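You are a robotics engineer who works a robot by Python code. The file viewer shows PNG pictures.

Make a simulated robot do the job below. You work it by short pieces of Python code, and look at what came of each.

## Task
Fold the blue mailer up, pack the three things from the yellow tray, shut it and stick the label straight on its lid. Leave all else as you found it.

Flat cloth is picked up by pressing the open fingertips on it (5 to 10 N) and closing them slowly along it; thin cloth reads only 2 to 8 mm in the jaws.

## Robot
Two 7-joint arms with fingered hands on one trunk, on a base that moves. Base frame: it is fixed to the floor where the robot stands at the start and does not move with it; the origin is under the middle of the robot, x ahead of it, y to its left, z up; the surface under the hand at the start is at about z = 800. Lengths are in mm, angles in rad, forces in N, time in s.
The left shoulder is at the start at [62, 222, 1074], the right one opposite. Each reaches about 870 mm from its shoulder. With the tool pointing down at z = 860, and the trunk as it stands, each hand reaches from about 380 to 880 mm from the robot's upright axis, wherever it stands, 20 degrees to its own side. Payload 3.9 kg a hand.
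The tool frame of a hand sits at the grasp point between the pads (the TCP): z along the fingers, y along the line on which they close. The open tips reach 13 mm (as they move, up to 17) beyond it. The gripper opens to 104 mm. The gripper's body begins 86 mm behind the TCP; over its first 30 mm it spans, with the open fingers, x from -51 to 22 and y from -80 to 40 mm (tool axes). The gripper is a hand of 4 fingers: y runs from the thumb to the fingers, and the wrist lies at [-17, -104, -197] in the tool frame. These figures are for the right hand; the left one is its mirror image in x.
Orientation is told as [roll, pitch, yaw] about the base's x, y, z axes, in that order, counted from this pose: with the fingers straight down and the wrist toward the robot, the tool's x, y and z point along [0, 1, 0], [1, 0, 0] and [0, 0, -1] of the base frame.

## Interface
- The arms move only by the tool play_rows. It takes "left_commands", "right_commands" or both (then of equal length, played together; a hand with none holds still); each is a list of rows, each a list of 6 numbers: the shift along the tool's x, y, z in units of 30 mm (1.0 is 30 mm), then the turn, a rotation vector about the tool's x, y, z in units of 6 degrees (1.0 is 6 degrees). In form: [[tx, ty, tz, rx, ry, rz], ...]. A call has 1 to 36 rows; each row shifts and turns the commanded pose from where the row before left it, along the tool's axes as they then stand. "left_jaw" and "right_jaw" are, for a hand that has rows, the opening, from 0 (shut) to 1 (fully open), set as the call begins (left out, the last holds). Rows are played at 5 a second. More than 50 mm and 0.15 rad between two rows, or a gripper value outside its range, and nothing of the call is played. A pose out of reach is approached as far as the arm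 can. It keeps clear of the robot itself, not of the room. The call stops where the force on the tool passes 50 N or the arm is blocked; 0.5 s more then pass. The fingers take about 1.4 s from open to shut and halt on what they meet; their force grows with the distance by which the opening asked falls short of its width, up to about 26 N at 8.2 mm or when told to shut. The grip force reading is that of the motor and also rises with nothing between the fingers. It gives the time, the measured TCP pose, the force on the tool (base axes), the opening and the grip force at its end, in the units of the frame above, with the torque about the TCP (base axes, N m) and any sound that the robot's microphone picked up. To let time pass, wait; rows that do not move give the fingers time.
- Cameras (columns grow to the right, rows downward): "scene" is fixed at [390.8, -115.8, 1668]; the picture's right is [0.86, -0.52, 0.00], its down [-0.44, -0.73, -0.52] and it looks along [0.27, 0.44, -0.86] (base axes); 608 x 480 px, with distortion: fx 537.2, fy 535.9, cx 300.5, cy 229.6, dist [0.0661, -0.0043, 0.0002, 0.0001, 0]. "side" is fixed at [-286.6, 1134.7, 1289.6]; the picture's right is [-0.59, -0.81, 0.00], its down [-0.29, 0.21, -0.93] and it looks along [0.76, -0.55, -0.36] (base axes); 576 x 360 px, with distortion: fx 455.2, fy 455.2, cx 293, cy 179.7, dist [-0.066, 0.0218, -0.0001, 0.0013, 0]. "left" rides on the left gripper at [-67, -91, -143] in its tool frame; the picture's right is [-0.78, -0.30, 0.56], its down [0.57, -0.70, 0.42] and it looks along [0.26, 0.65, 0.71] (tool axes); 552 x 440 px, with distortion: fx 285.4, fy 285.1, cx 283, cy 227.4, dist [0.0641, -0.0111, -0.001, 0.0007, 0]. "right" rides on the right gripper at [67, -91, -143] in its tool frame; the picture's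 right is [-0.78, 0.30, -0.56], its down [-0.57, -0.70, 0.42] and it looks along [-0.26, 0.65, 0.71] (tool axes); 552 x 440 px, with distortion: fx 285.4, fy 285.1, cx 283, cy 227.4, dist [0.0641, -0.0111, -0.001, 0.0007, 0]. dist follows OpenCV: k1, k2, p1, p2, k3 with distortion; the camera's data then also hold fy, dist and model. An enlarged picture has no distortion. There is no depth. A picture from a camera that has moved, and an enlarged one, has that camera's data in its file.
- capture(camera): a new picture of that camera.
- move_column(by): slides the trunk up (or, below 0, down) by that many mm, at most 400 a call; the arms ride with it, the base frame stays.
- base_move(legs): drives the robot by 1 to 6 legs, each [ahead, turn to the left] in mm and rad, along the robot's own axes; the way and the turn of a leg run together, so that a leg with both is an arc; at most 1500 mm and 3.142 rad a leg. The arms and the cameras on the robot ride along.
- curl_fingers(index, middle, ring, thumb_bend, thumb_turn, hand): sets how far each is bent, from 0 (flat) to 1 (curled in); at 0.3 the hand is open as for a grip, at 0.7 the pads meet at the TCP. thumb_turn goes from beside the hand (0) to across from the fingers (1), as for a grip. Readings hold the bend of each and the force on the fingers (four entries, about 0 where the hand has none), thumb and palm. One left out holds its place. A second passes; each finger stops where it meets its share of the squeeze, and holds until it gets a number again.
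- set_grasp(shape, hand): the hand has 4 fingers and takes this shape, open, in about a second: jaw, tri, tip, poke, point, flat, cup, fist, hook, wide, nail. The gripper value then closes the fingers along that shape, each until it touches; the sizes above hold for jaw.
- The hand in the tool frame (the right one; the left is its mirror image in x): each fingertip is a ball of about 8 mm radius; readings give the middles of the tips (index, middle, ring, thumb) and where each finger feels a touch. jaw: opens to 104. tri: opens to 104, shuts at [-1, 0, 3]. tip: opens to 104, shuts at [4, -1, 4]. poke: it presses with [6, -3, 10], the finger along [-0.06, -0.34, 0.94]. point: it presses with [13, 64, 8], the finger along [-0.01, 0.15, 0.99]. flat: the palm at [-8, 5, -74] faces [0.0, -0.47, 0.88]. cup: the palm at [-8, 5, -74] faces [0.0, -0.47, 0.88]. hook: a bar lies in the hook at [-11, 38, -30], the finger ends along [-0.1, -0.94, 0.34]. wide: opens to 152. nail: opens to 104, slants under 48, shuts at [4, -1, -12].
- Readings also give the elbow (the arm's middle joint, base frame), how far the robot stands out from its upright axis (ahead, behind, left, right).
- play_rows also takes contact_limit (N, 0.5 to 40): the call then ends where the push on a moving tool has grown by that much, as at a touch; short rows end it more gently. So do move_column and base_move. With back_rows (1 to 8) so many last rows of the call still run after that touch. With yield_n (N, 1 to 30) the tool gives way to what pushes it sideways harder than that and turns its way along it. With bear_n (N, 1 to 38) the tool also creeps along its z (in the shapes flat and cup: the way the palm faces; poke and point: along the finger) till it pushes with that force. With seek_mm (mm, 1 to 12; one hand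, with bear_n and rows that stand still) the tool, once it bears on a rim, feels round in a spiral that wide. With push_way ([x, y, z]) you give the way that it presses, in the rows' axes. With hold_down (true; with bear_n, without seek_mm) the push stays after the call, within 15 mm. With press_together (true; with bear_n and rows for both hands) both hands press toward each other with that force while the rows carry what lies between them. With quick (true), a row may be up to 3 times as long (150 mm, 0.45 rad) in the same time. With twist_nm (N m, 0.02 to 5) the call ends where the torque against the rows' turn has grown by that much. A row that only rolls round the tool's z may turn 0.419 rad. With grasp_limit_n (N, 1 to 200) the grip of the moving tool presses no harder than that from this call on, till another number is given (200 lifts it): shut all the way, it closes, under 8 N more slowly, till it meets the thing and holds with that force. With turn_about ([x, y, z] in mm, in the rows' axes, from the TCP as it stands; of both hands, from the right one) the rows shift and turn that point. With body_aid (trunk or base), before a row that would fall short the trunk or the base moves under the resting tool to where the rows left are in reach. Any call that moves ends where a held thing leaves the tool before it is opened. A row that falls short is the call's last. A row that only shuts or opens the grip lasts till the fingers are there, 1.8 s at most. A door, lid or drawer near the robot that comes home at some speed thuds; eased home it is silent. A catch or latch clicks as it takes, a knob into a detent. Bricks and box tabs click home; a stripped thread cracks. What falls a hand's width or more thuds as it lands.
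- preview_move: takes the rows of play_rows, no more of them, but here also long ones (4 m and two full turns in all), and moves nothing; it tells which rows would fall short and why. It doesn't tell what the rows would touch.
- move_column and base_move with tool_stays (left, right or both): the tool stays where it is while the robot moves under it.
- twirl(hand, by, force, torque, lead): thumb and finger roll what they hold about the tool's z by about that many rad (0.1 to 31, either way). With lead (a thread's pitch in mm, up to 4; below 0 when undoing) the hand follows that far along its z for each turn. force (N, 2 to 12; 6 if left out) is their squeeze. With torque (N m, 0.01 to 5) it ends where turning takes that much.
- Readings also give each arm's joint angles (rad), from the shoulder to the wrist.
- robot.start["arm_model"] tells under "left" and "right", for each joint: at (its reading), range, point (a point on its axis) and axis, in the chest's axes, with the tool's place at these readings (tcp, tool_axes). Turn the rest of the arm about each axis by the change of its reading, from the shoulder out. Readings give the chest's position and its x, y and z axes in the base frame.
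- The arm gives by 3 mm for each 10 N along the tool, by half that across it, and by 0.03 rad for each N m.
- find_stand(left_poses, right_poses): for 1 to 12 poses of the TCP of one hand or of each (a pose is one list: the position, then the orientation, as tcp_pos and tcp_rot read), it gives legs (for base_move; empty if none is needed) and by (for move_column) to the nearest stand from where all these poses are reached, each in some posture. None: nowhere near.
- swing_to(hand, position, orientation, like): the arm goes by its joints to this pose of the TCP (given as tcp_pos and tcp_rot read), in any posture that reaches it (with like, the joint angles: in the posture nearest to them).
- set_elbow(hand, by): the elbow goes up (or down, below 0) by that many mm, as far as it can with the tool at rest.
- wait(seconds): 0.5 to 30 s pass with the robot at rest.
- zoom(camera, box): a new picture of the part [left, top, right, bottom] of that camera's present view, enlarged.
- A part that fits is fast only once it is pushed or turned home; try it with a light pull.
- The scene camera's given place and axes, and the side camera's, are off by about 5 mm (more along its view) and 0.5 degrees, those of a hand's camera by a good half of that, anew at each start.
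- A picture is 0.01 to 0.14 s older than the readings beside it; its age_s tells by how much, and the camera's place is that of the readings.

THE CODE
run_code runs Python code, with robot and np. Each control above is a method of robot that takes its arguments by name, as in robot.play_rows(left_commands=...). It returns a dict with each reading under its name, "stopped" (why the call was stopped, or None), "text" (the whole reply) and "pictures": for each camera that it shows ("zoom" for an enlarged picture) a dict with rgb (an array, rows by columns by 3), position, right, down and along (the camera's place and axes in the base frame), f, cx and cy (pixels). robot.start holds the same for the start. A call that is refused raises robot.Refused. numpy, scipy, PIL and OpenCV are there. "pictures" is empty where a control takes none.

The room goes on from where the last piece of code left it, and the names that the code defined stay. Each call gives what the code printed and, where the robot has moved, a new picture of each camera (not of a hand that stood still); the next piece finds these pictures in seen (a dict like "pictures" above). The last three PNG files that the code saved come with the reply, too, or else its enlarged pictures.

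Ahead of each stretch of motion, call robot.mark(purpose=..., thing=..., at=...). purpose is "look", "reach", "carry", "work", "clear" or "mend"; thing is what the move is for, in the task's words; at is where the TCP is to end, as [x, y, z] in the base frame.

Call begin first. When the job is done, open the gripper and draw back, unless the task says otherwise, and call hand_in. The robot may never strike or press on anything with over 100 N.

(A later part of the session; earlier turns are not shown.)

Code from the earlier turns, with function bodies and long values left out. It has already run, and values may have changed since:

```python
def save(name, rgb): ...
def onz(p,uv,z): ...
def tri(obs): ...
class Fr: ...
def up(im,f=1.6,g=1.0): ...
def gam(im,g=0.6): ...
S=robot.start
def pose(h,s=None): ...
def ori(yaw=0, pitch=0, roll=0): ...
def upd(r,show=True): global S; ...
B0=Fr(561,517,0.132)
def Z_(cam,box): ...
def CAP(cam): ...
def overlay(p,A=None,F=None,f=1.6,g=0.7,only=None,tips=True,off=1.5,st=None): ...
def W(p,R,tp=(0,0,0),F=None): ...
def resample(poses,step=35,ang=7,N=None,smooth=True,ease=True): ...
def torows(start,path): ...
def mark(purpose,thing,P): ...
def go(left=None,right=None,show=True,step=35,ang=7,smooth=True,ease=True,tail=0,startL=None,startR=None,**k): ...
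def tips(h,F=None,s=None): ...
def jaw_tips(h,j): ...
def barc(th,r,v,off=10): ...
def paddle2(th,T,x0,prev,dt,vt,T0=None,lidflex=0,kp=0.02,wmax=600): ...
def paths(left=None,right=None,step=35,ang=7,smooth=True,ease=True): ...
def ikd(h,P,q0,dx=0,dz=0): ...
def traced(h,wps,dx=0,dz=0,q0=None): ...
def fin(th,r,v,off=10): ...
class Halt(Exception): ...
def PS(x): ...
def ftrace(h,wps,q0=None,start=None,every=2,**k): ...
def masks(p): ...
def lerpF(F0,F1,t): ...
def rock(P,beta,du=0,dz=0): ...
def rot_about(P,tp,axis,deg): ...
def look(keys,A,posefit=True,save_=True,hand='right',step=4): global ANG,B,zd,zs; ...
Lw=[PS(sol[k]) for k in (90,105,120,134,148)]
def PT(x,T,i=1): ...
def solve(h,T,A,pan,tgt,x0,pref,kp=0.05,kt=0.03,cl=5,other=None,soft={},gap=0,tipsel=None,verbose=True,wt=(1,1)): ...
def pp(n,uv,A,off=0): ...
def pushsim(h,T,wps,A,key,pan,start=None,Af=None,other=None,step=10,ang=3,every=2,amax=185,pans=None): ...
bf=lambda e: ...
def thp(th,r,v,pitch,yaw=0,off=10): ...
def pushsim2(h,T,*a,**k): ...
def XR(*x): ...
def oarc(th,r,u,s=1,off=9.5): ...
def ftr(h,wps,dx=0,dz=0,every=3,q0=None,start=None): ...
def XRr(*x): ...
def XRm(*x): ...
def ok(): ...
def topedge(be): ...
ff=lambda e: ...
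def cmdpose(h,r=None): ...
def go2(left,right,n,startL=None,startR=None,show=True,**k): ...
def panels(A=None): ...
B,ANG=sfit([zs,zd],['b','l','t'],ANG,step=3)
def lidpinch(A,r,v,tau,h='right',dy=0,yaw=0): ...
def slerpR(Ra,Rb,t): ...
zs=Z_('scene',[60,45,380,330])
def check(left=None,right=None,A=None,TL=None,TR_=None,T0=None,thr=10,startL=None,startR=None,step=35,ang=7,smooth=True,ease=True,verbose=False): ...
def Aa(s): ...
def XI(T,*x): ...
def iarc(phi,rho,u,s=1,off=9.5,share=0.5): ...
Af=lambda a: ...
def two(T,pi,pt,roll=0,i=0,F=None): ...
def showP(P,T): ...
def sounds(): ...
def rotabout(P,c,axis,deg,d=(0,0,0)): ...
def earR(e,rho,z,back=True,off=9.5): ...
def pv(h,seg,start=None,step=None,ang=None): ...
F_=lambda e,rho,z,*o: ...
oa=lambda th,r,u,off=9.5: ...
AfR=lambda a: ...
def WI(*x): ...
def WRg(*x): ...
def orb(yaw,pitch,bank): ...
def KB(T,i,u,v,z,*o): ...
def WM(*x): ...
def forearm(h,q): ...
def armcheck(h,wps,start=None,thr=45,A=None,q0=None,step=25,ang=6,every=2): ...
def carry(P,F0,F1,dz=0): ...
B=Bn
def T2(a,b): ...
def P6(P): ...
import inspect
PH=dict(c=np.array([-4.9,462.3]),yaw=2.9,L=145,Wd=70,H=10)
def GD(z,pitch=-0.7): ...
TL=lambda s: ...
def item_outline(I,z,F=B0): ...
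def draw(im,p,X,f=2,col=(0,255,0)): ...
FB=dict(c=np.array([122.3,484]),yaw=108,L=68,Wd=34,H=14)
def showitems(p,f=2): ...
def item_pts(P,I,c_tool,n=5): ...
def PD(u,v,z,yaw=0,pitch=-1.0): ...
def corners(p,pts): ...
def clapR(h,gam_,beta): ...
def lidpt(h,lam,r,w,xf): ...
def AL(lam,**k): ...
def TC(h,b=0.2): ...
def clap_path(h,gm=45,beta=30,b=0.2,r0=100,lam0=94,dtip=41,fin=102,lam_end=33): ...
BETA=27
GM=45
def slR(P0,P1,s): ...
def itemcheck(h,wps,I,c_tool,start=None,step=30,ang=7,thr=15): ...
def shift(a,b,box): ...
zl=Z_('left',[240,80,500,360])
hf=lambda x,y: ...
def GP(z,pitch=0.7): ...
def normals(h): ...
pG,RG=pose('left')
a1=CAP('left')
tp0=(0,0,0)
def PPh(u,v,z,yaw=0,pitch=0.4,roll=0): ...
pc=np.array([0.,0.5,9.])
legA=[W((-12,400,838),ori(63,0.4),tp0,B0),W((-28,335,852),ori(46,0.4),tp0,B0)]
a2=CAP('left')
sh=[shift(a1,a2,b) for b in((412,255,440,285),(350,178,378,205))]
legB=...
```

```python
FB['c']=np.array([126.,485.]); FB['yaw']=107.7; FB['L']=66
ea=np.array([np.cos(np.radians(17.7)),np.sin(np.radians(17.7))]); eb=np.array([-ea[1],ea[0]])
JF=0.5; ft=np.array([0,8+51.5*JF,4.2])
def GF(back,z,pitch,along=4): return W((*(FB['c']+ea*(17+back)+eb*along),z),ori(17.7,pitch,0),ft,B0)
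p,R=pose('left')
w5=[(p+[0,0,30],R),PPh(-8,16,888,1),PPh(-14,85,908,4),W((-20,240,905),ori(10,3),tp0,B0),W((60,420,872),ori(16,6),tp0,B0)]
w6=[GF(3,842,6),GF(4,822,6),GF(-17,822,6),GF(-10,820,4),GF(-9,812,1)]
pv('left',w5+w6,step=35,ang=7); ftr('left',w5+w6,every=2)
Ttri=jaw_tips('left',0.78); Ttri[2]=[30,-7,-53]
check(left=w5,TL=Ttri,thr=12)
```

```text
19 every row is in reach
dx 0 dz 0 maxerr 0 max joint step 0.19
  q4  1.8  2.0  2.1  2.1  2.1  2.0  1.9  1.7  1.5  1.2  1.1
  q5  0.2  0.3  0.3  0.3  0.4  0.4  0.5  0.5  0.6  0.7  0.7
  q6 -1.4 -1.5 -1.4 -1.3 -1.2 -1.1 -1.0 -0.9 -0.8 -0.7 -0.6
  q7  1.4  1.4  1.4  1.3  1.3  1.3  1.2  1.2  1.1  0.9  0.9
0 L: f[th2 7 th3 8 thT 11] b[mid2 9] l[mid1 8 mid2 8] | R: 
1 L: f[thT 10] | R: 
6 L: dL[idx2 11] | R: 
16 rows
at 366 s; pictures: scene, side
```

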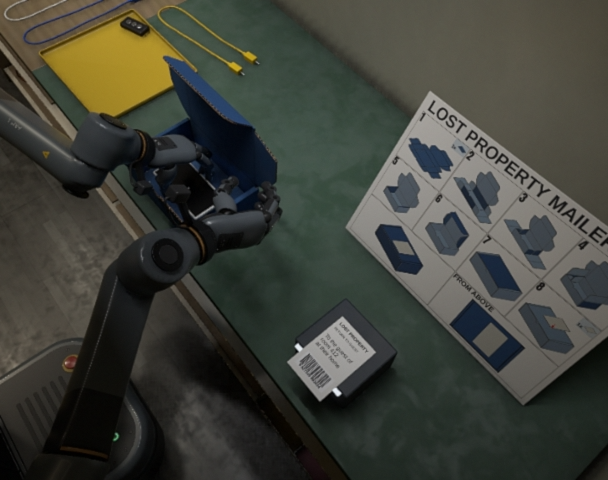

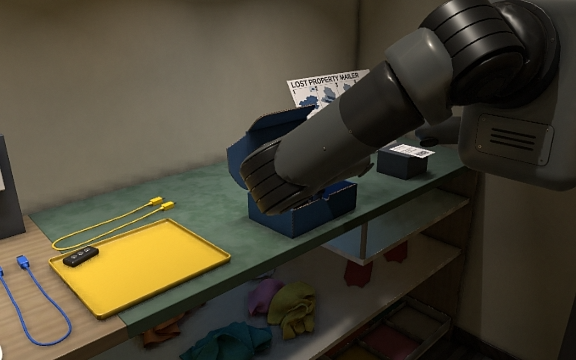

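```python
mark('reach','key fob',GF(4,822,6))
st=pose('left'); wa=[(p+[0,0,30],R),PPh(-8,16,888,1),PPh(-18,85,908,4),W((-30,210,905),ori(9,3),tp0,B0)]
rows=[[0]*6]*2+torows(st,resample([st]+wa,step=35,ang=7))
upd(robot.play_rows(left_commands=rows,left_jaw=0.76)); ok(); print(sounds())
go(left=[W((45,390,876),ori(15,6),tp0,B0),GF(-3,850,6),GF(3,834,6)],step=38,left_jaw=JF); ok()
print(tips('left',B0),S['left_fingertips'])
save('a.png',showitems(CAP('left'))); save('b.png',showitems(Z_('side',[40,215,160,295]))); save('c.png',showitems(Z_('scene',[60,0,300,230])))
```

```text
t 369.5 stopped: None
  L box [ 13.  214.3 901.9] rpy [-0.1 -2.8  7.6] F [-0.4  1.5  0.1] w 79.4 ff [0.1, 0.0, 0.0, 0.1, 0.0, 0.0]
  R box [  23.5 -166.5  980.2] rpy [ 70.2  18.5 -48.2] F [-0.1  1.  -0.5] w 37.6 ff [0.1, 0.0, 0.0, 0.1, 0.0, 0.0]
[]
t 372.0 stopped: None
  L box [157.3 487.  837.2] rpy [-0.  -6.1 16.6] F [ 0.4  0.1 -1.1] w 52.5 ff [0.0, 0.0, 0.0, 0.1, 0.0, 0.0]
  R box [  23.4 -166.6  980.4] rpy [ 70.2  18.5 -48.2] F [-0.4 -0.  -0.1] w 37.6 ff [0.1, 0.0, 0.0, 0.0, 0.0, 0.1]
[[144.3 486.1 835.9]
 [137.9 506.2 836.6]
 [ 87.  509.5 889.8]
 [ 76.2 474.4 831.1]] [[-10.3, 33.8, 4.9], [10.8, 34.0, 4.2], [29.6, -7.5, -53.7], [-0.5, -34.7, 2.4]]
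at 372 s; pictures: scene, left, side, a.png, b.png, c.png
```

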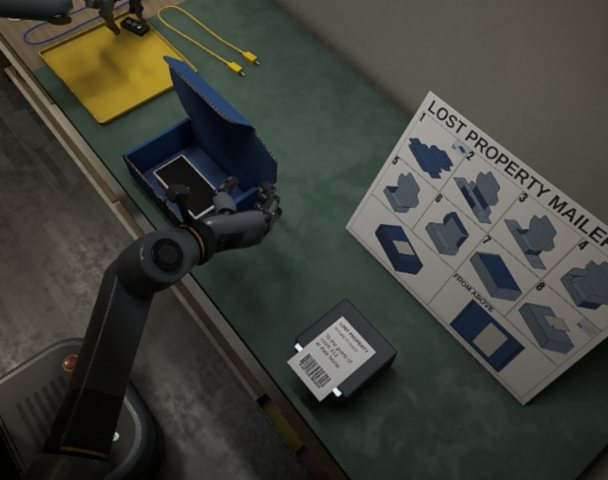

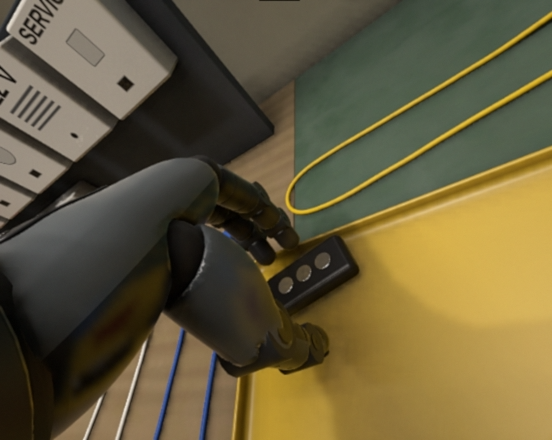

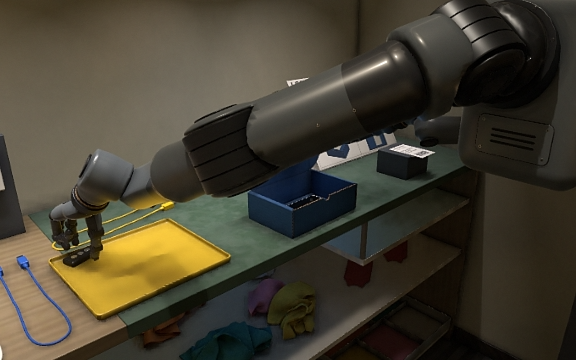

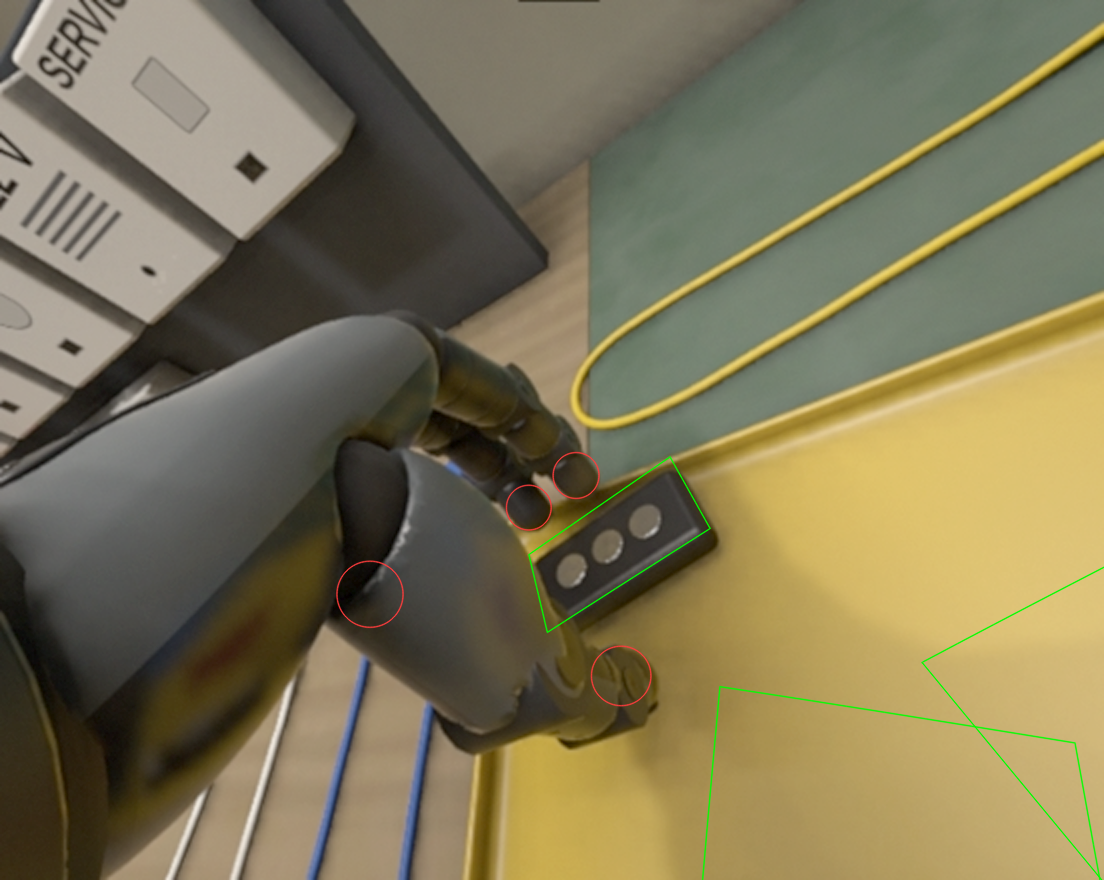

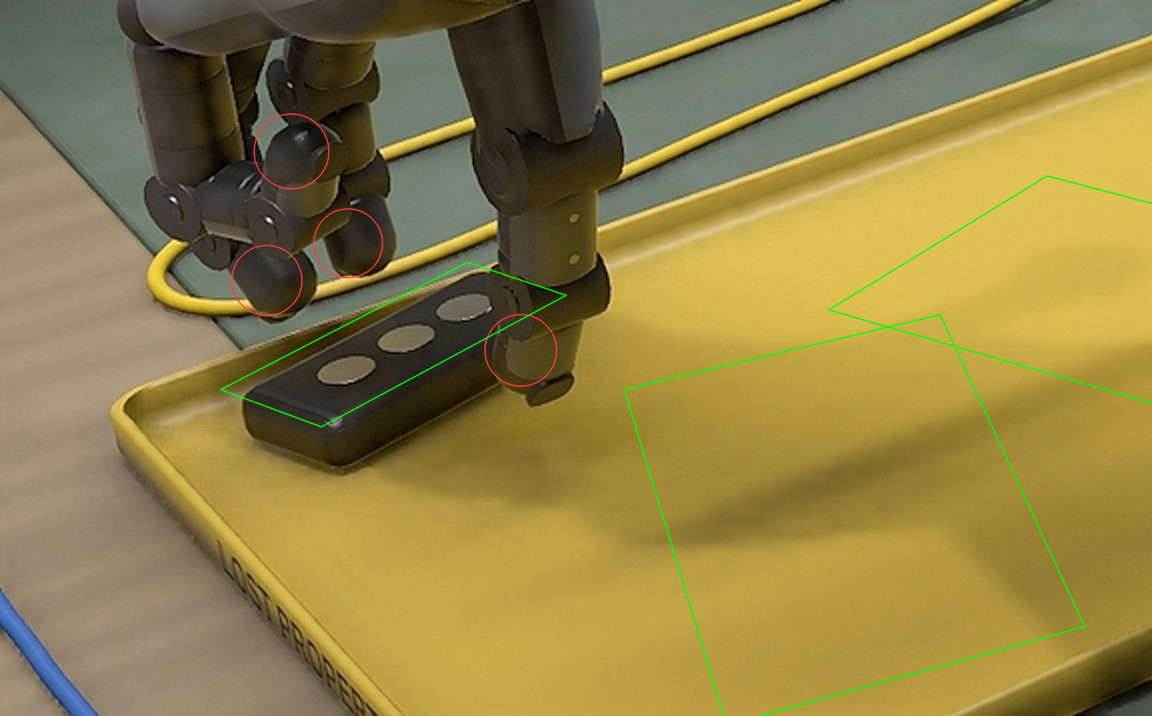

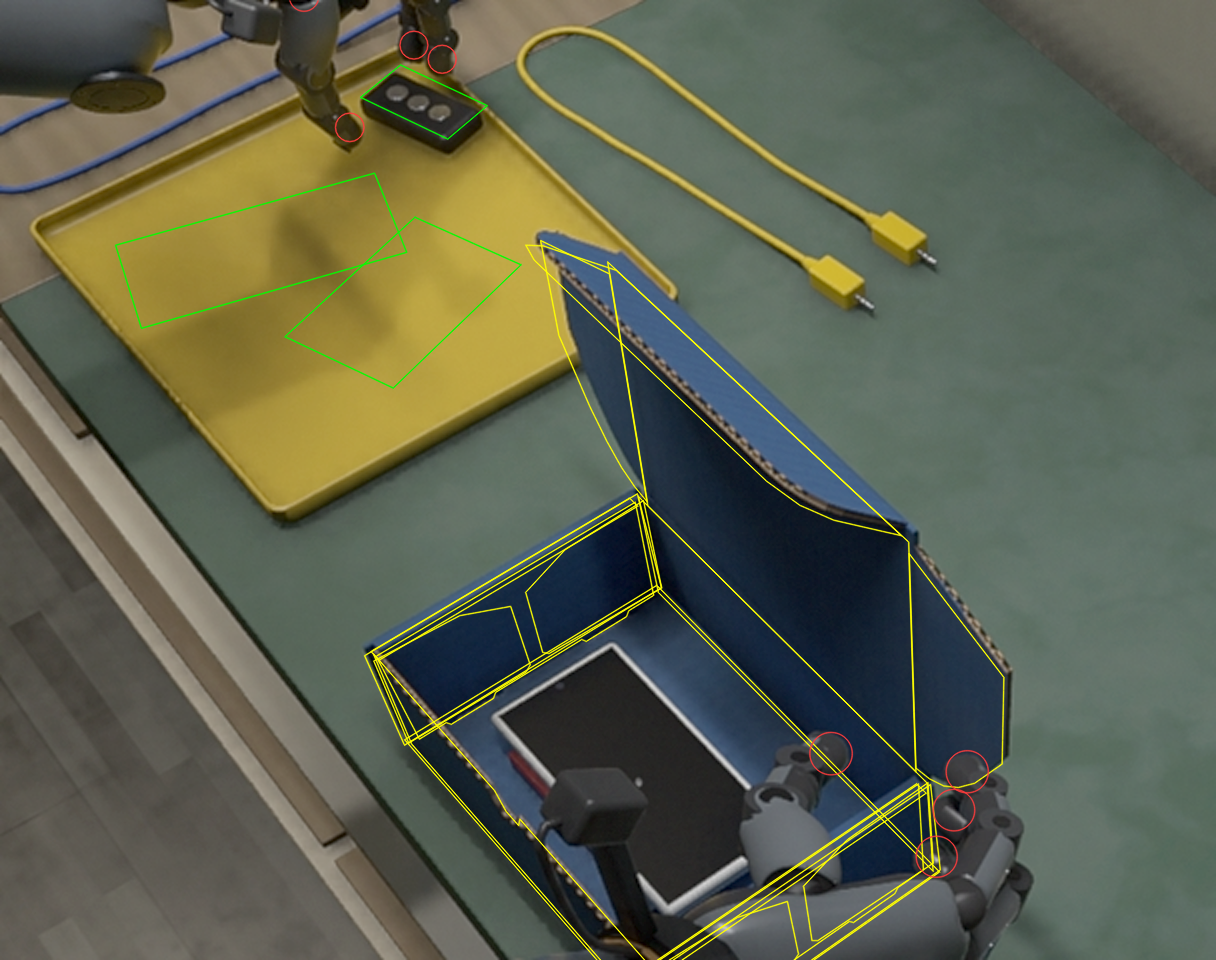

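```python
cl=CAP('left')
bs=[]
for a,b in(((571,569),(625,162)),((607,545),(678,169)),((645,520),(736,176))):
    X,res=tri([(cl,hf(*a)),(zl,hf(*b))]); bs.append(B0.l(X)); print(bs[-1].round(1),res,B0.l(onz(cl,hf(*a),818.5))[:2].round(1))
FB['c']=np.array([124.8,484.6])
mark('work','key fob',GF(-17,822,6))
go(left=[GF(3.5,819.5,6)],step=3.5,ease=False,contact_limit=2.0); print(tips('left',B0)); normals('left')
zt=tips('left',B0)[:2,2].mean()
if zt<825:
    zt=max(zt+0.7,820)
    go(left=[GF(-17,zt,6)],step=7,ease=False); print(tips('left',B0)); normals('left')
save('a.png',showitems(CAP('left'))); save('b.png',showitems(Z_('side',[40,215,160,295])))
```

```text
[122.6 503.8 814.2] [0.5, 0.5] [119.5 500.3]
[127.5 488.  814.4] [0.5, 0.5] [124.3 485. ]
[132.1 472.  815. ] [0.6, 0.6] [129.1 469.7]
t 373.6 stopped: stopped in row 5 (left hand): the force on the tool changed by as much as was asked; the commanded pose now lies on the row's line, as far along as the tool got
  L box [159.8 486.  824.7] rpy [ 0.1 -6.2 16.7] F [ 0.6 -0.5  1.1] w 52.7 ff [0.6, 0.3, 0.0, 0.0, 0.0, 0.1]
  R box [  23.4 -166.7  980.2] rpy [ 70.2  18.5 -48.2] F [-0.5  0.5  0.8] w 37.6 ff [0.0, 0.0, 0.0, 0.0, 0.0, 0.0]
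[[146.8 485.2 823.5]
 [140.4 505.3 824.2]
 [ 89.4 508.4 877.3]
 [ 78.8 473.4 818.5]]
   touch z 817.9 tip z 823.5 slope 61 deg [-9.8, 30.2, 10.1]
t 374.8 stopped: None
  L box [139.4 481.6 824. ] rpy [-0.1 -6.2 16.1] F [-0.2 -0.1  0.2] w 52.2 ff [0.3, 0.1, 0.0, 0.1, 0.0, 0.0]
  R box [  23.4 -166.5  980.4] rpy [ 70.2  18.5 -48.2] F [ 0.4  0.  -0.8] w 37.6 ff [0.0, 0.1, 0.0, 0.1, 0.0, 0.0]
[[126.5 480.  822.8]
 [118.8 500.3 824.1]
 [ 69.4 503.9 876.5]
 [ 58.3 468.9 817.9]]
Traceback (most recent call last):
  File "code210", line 11, in <module>
    go(left=[GF(-17,zt,6)],step=7,ease=False); print(tips('left',B0)); normals('left')
                                                                       ~~~~~~~^^^^^^^^
  File "code205", line 6, in normals
    for t,c in zip(S[h+'_touch'],S[h+'_fingertips']):
                   ~^^^^^^^^^^^^
KeyError: 'left_touch'
at 375 s; pictures: scene, left, side
```

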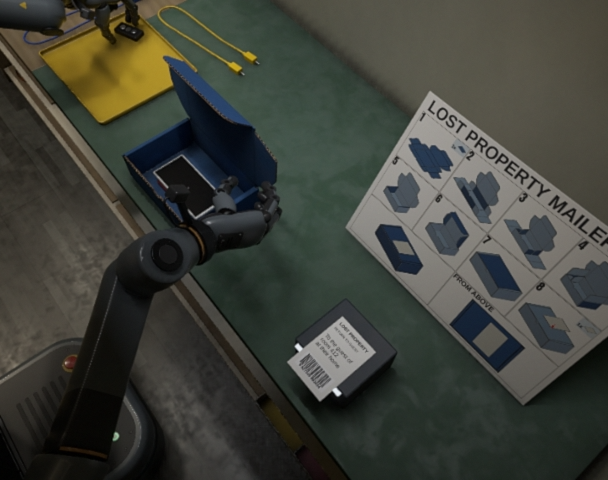

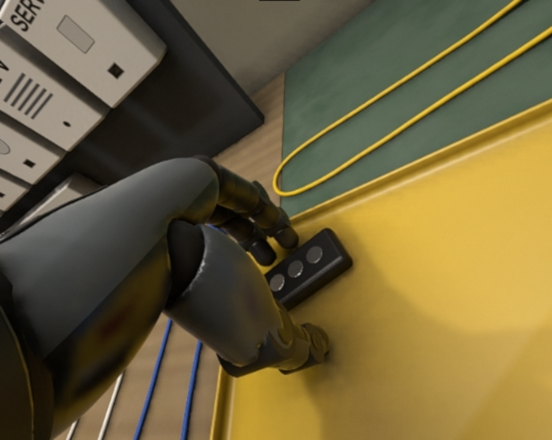

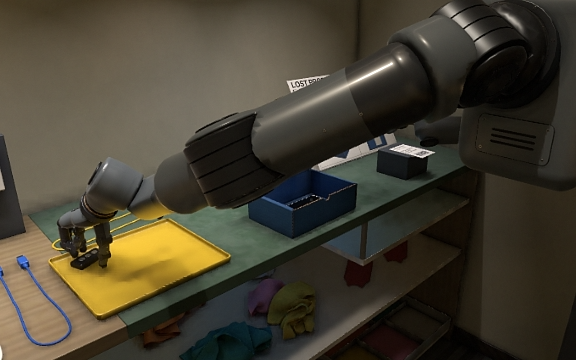

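```python
def normals(h):
    p,R=pose(h)
    for t,c in zip(S.get(h+'_touch') or [],S[h+'_fingertips']):
        if t is not None: d=R@(np.array(t)-c); print('   touch z %.1f tip z %.1f slope %.0f deg'%((p+R@t)[2],(p+R@c)[2],np.degrees(np.arctan2(-d[2],np.hypot(*d[:2])))),t)
cl=CAP('left'); bs=np.array([B0.l(onz(cl,uv,818.5))[:2] for uv in((277,282),(295,269),(314,255))]); print(bs.round(1))
e=bs[0]-bs[2]; yw=np.degrees(np.arctan2(e[1],e[0])); print('yaw',yw)
FB['c']=bs.mean(0); FB['yaw']=yw; ea=np.array([np.cos(np.radians(yw-90)),np.sin(np.radians(yw-90))]); eb=np.array([-ea[1],ea[0]])
def GF(back,z,pitch,along=1.5): return W((*(FB['c']+ea*(17+back)+eb*along),z),ori(yw-90,pitch,0),ft,B0)
print('tips behind face',((tips('left',B0)[:2,:2]-FB['c'])@ea-17).round(1),'gap to rim',(152-(FB['c']+17*ea)[0]))
save('a.png',showitems(cl))
mark('reach','key fob',GF(10,813,1))
if abs(yw-107.7)<8 and (152-(FB['c']+17*ea)[0])>26:
    go(left=[GF(10,822,4),GF(10.5,813.3,1)],step=6,ang=3,ease=False,contact_limit=4); print(tips('left',B0))
    if tips('left',B0)[:2,2].max()<816:
        upd(robot.play_rows(left_commands=[[0]*6]*7,left_jaw=0.0,grasp_limit_n=9)); normals('left'); print(tips('left',B0))
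save('b.png',gam(up(Z_('side',[45,220,145,287])['rgb'],2),0.8)); save('c.png',gam(up(CAP('left')['rgb'],2),0.8))
```

```text
[[ 96.7 491.2]
 [101.8 476.7]
 [107.1 461.9]]
yaw 109.64990155987867
tips behind face [7.3 6.9] gap to rim 34.137309457900216
t 376.4 stopped: None
  L box [144.8 478.6 818.3] rpy [ 0.  -1.1 18.5] F [ 0.2 -0.2 -0.4] w 52.3 ff [0.0, 0.0, 0.0, 0.0, 0.0, 0.0]
  R box [  23.6 -166.6  980.2] rpy [ 70.2  18.5 -48.2] F [-0.5  0.1 -0.5] w 37.6 ff [0.1, 0.1, 0.0, 0.1, 0.0, 0.0]
[[131.7 478.5 814. ]
 [123.3 498.6 815.5]
 [ 78.3 501.7 871.8]
 [ 63.9 464.5 815.2]]
t 379.7 stopped: None
  L box [143.  477.1 817.7] rpy [-0.1 -1.1 18.5] F [ 0.8 -0.7  0.4] w 27.2 ff [4.8, 3.4, 0.1, 0.0, 8.2, 0.0]
  R box [  23.6 -166.6  980.2] rpy [ 70.2  18.5 -48.2] F [-0.5  0.5  0.4] w 37.6 ff [0.1, 0.1, 0.0, 0.1, 0.0, 0.0]
   touch z 814.1 tip z 814.1 slope -0 deg [-8.5, 14.9, 3.9]
   touch z 814.2 tip z 814.2 slope 0 deg [10.7, 14.8, 3.8]
   touch z 813.7 tip z 814.7 slope 9 deg [0.5, -19.0, 3.6]
[[116.3 473.5 814.1]
 [110.2 492.3 814.2]
 [ 79.5 501.7 882.5]
 [ 71.  466.5 814.7]]
at 380 s; pictures: scene, left, side, a.png, b.png, c.png
```

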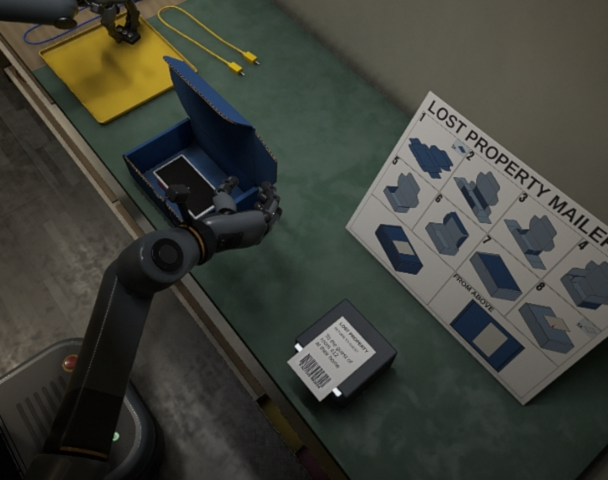

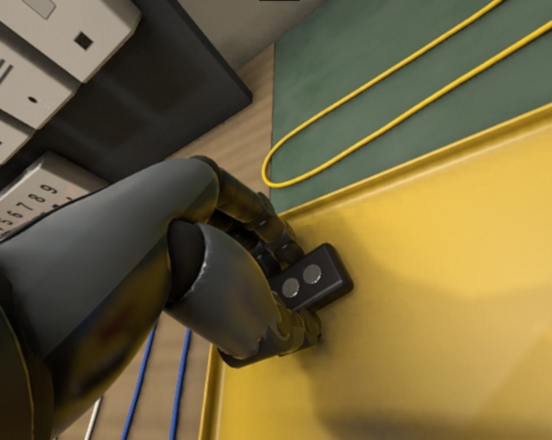

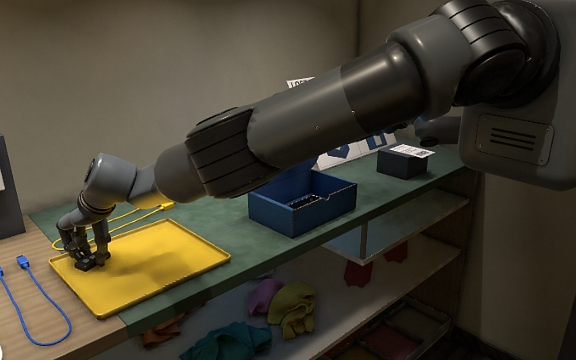

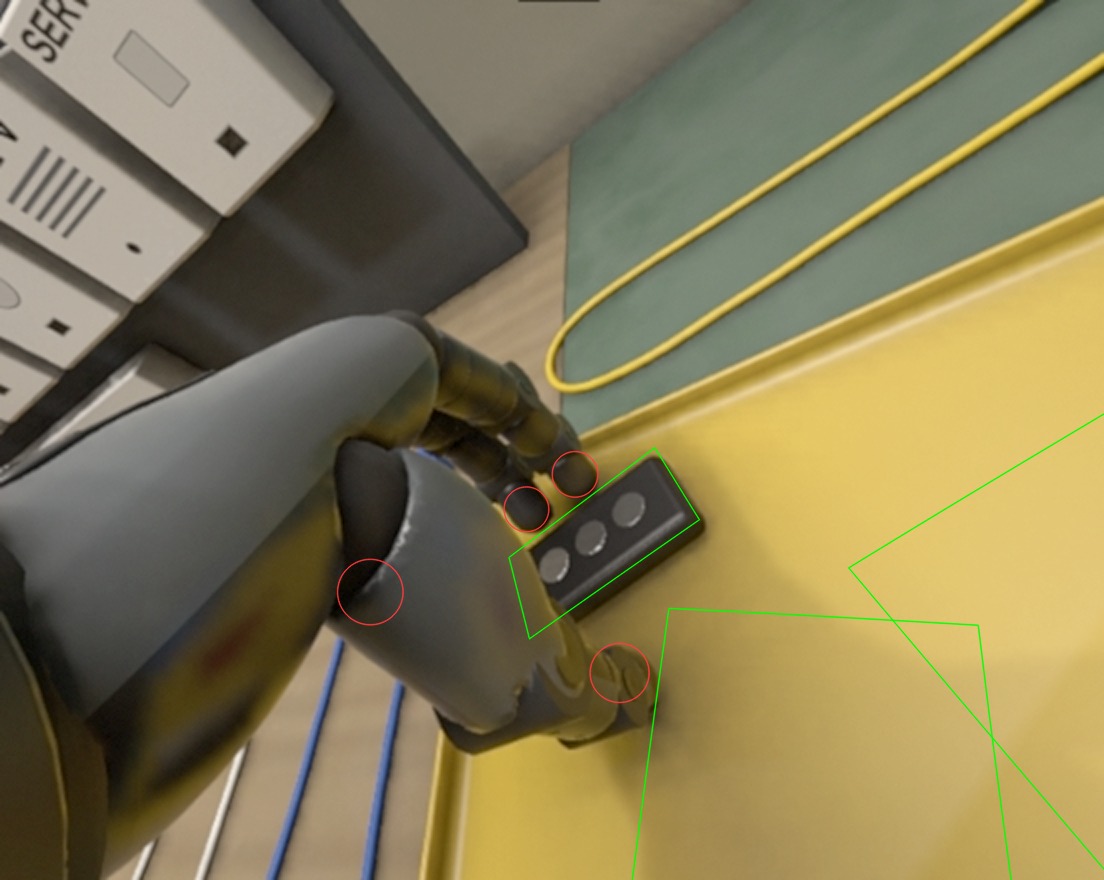

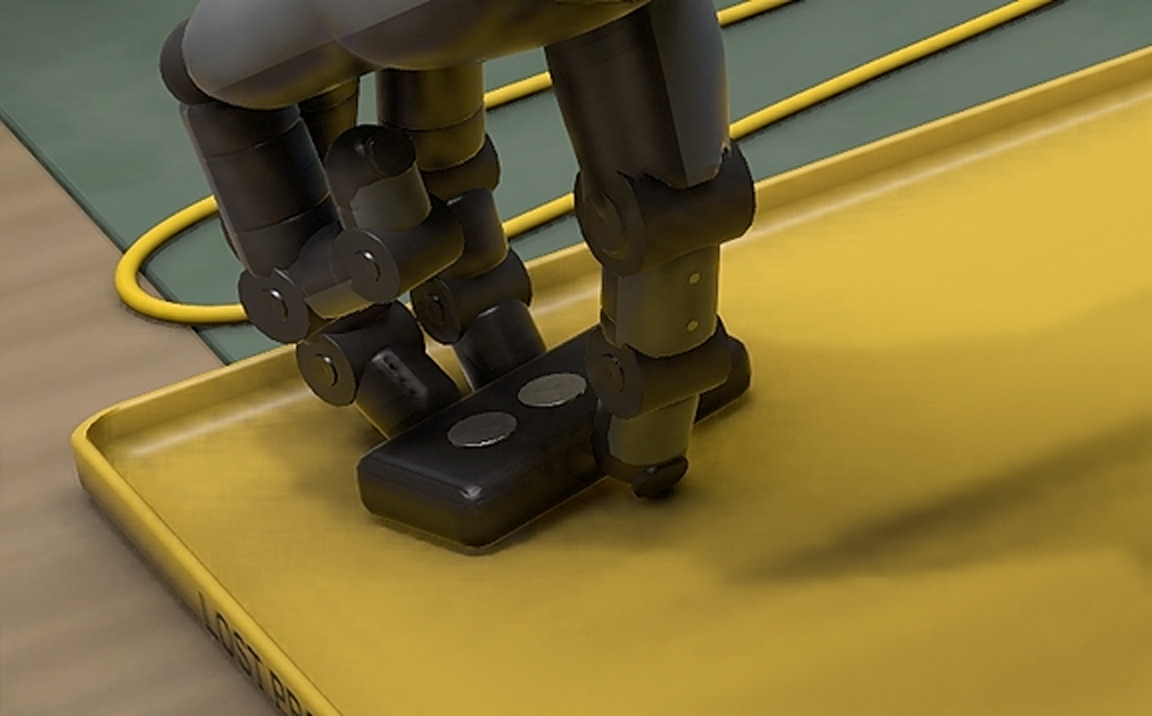

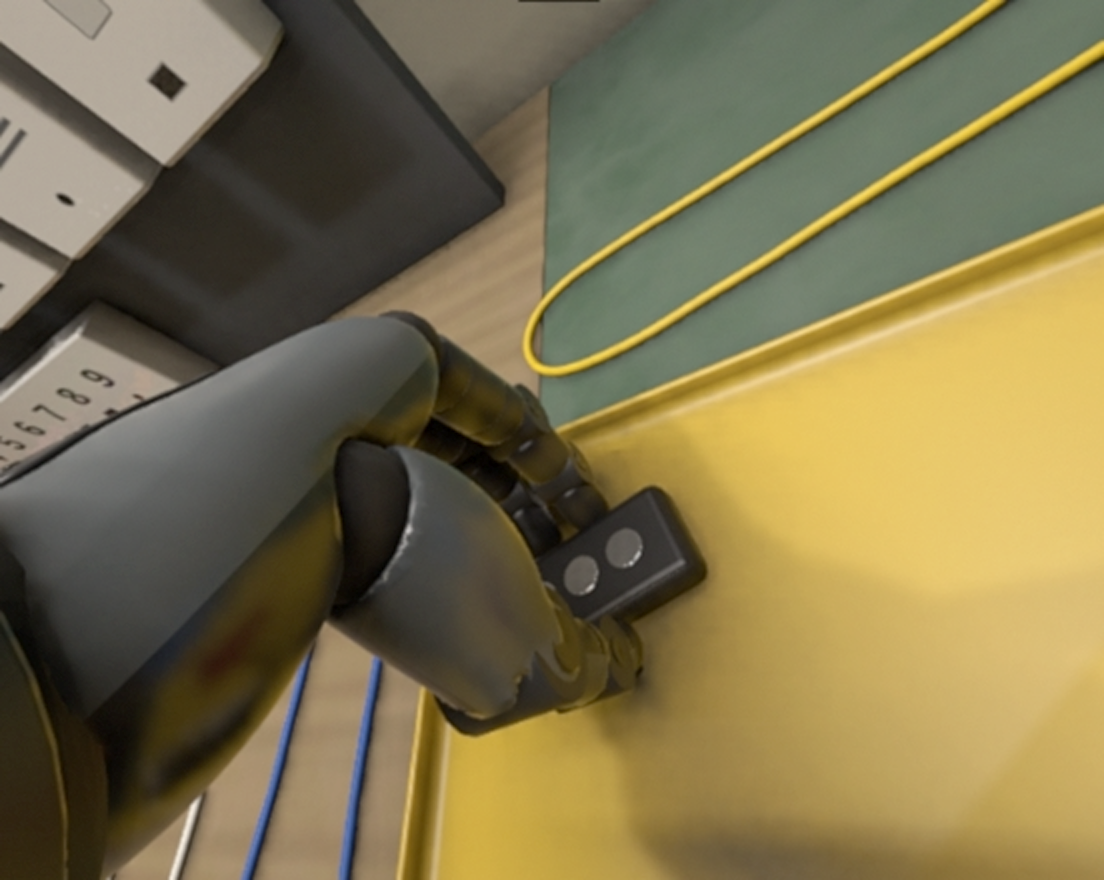

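```python
pG,RG=pose('left')
def PF(u,v,z,yaw=0,pitch=1.1): return W((u,v,z),ori(yaw,pitch,0),tp0)
w7=[(pG+[0,0,22],RG),W((55,390,872),ori(16,1.1),tp0,B0),W((-25,230,900),ori(10,1.1),tp0,B0),PF(-12,95,903,5),PF(-5,22,888,2),PF(-2,10,860),PF(-2,10,845)]
check(left=w7,thr=14); itemcheck('left',w7,FB,np.array([0,-2,7.5]),thr=15)
mark('carry','key fob',PF(-2,10,839.7))
go(left=w7,step=33,ang=6); ok(); normals('left')
go(left=[PF(-2,10,838.5)],step=3,ease=False,contact_limit=2.0); normals('left')
save('a.png',overlay(CAP('left'),f=2))
look(['l','dL','dR','t','f'],ANG,posefit=True,save_=False); print(B0.l(B.w(np.array([0,0,800.]))),np.degrees(B.th-B0.th),{k:round(float(v),1) for k,v in ANG.items()})
save('b.png',overlay(zs,f=2)); save('c.png',overlay(CAP('right'),f=2))
```

```text
0 L: tray[idxT 3 midT 3 thT 3 mid3 6] | R: 
18 rows
0 item: tray[item -3]
t 383.9 stopped: None
  L box [ -2.8   9.8 846.4] rpy [ 0.2 -0.9  0.2] F [-1.1  0.9 -0.3] w 28.2 ff [5.1, 3.3, 0.0, 0.1, 8.4, 0.1]
  R box [  23.6 -166.6  980.2] rpy [ 70.2  18.5 -48.2] F [0.8 0.5 0.9] w 37.6 ff [0.0, 0.1, 0.0, 0.0, 0.1, 0.0]
   touch z 842.5 tip z 843.1 slope 6 deg [-8.9, 15.1, 4.1]
   touch z 842.4 tip z 842.8 slope 5 deg [11.7, 14.7, 4.3]
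   touch z 843.2 tip z 843.5 slope 3 deg [-0.2, -19.1, 2.9]
t 384.8 stopped: None
  L box [ -1.1  10.5 838.3] rpy [-0.1 -1.  -0.6] F [-0.5  0.7 -0.7] w 28.2 ff [5.0, 3.4, 0.0, 0.0, 8.5, 0.1]
  R box [  23.7 -166.7  980.1] rpy [ 70.2  18.5 -48.2] F [-0.3  0.6 -0.1] w 37.6 ff [0.0, 0.1, 0.1, 0.2, 0.0, 0.1]
   touch z 834.0 tip z 835.1 slope 10 deg [-8.8, 14.4, 4.6]
   touch z 834.6 tip z 834.7 slope 1 deg [10.3, 15.0, 3.9]
   touch z 834.5 tip z 835.4 slope 7 deg [0.1, -18.4, 3.5]
pose in B0 [-34.4  -5.3] 0.38 deg {'l': np.float64(-2.1), 'dL': np.float64(1.8), 'dR': np.float64(4.4), 't': np.float64(44.4), 'f': np.float64(91.7)} cost 1352 -> 432
[-34.354  -5.278 800.   ] 0.38102244575965766 {'f': 91.7, 'b': 88.0, 'l': -2.1, 't': 44.4, 'efL': 90.0, 'efR': 90.0, 'ebL': 90.0, 'ebR': 90.0, 'dL': 1.8, 'dR': 4.4, 'oL': 90.0, 'oR': 90.0, 'rL': 90.0, 'rR': 90.0, 'iL': 90.0, 'iR': 90.0, 'tilt': 0.0, 'tb': 0.0}
at 385 s; pictures: scene, left, side, a.png, b.png, c.png
```

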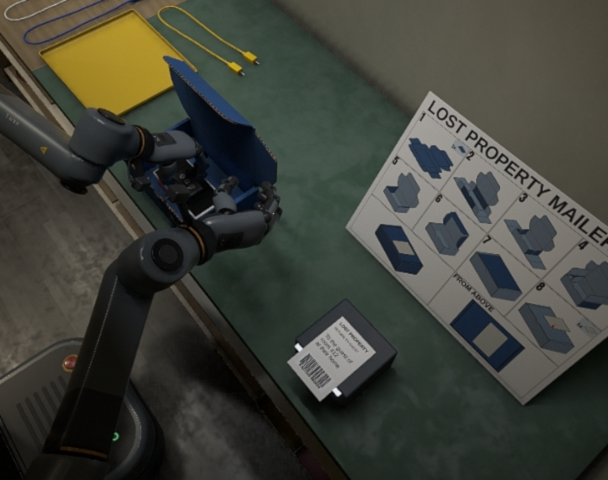

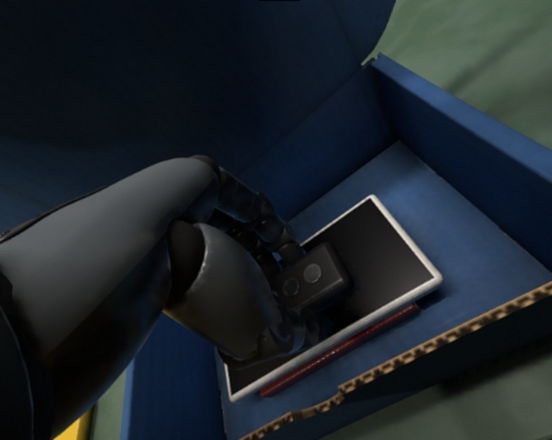

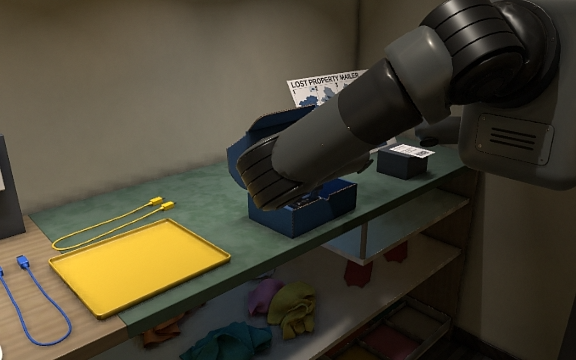

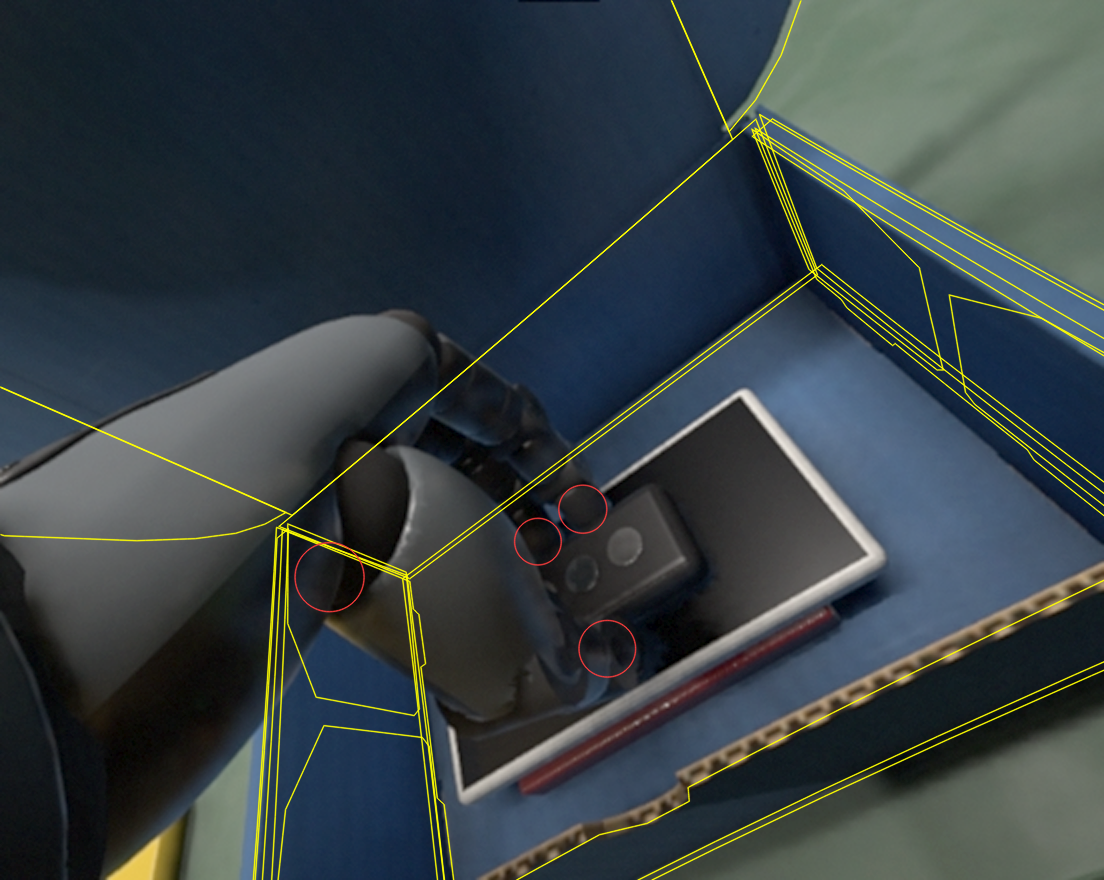

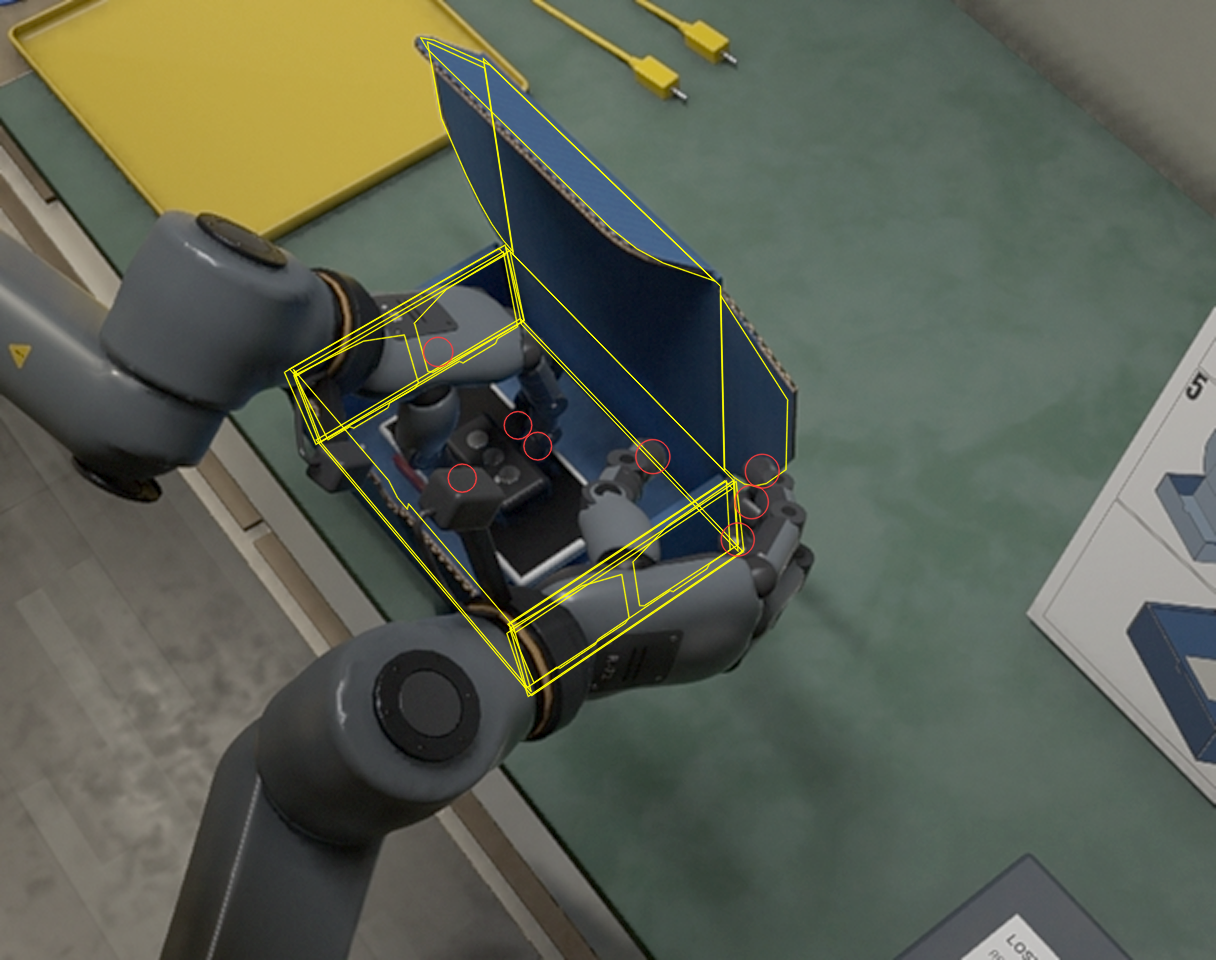

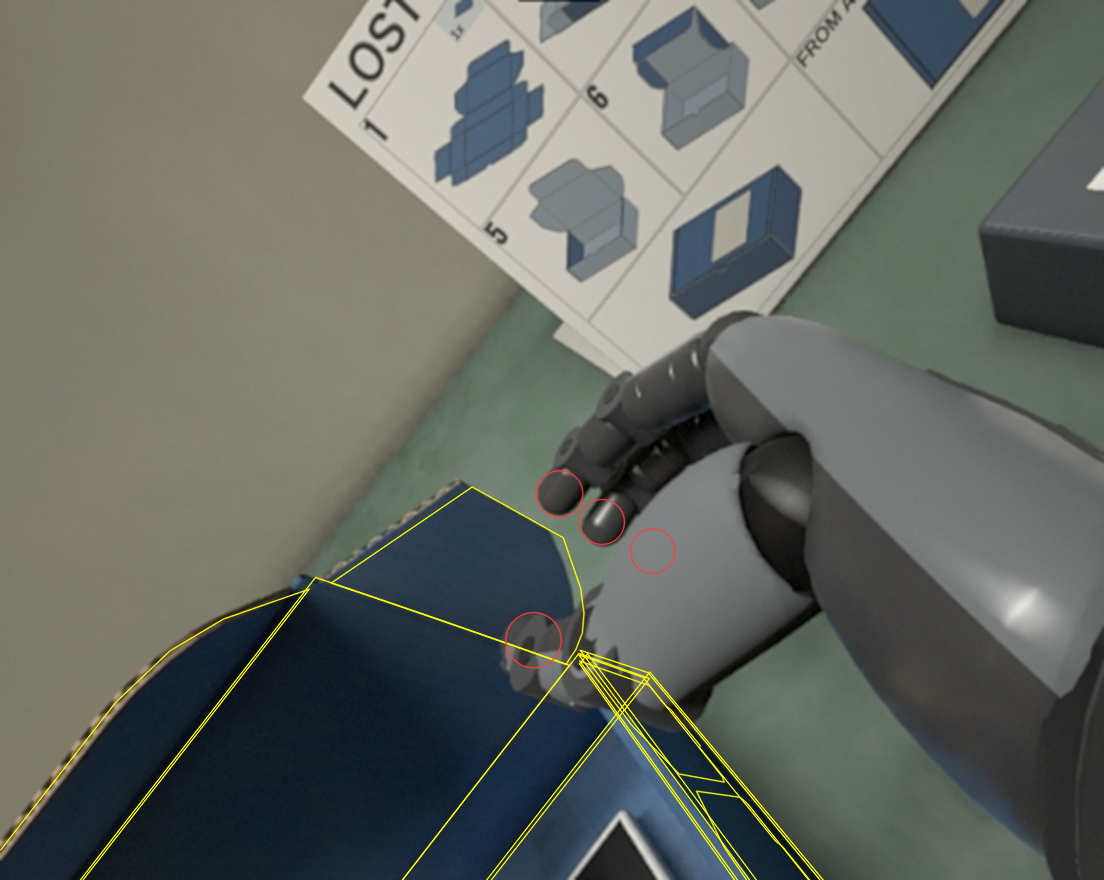

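```python
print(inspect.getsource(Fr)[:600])
import copy
B=Fr(B0.w(np.array([-37.7,-5,0.]))[:2],B0.th+np.radians(1.3)); ANG.update(l=-2,dL=0,dR=0,t=45,f=89)
print(B.l(pose('left')[0]))
Lw=clapR('left',GM,BETA); waitL=W(lidpt('left',94,100,120,10),Lw,TC('left')[0])
p,R=pose('left'); pL=(p,R)
wL=[(p+[0,0,25],R),W((-8,35,897),slR(pL,waitL,0.1)),W((-12,105,940),slR(pL,waitL,0.5)),waitL]
Ttri=jaw_tips('left',0.42); Ttri[2]=[30,-7,-53]
check(left=wL,TL=Ttri,thr=14); armcheck('left',wL); pv('left',wL,step=32,ang=7)
```

```text
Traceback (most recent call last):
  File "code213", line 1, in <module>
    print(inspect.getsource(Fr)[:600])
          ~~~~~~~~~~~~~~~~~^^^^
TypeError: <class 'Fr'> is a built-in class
at 385 s; pictures: none, as the robot has not moved
```

```python
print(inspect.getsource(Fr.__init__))
B=Fr(B0.w(np.array([-37.7,-5,0.]))[:2],B0.th+np.radians(1.3)) if len(inspect.signature(Fr.__init__).parameters)==3 else Fr(*B0.w(np.array([-37.7,-5,0.]))[:2],B0.th+np.radians(1.3))
ANG.update(l=-2,dL=0,dR=0,t=45,f=89)
print(B.l(pose('left')[0]))
Lw=clapR('left',GM,BETA); waitL=W(lidpt('left',94,100,120,10),Lw,TC('left')[0])
p,R=pose('left'); pL=(p,R)
wL=[(p+[0,0,25],R),W((-8,35,897),slR(pL,waitL,0.1)),W((-12,105,940),slR(pL,waitL,0.5)),waitL]
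Ttri=jaw_tips('left',0.42); Ttri[2]=[30,-7,-53]
check(left=wL,TL=Ttri,thr=14); armcheck('left',wL); pv('left',wL,step=32,ang=7)
```

```text
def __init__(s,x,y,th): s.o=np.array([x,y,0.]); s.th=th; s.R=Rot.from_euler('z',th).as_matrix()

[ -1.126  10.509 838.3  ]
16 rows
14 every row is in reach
at 385 s; pictures: scene, side
```

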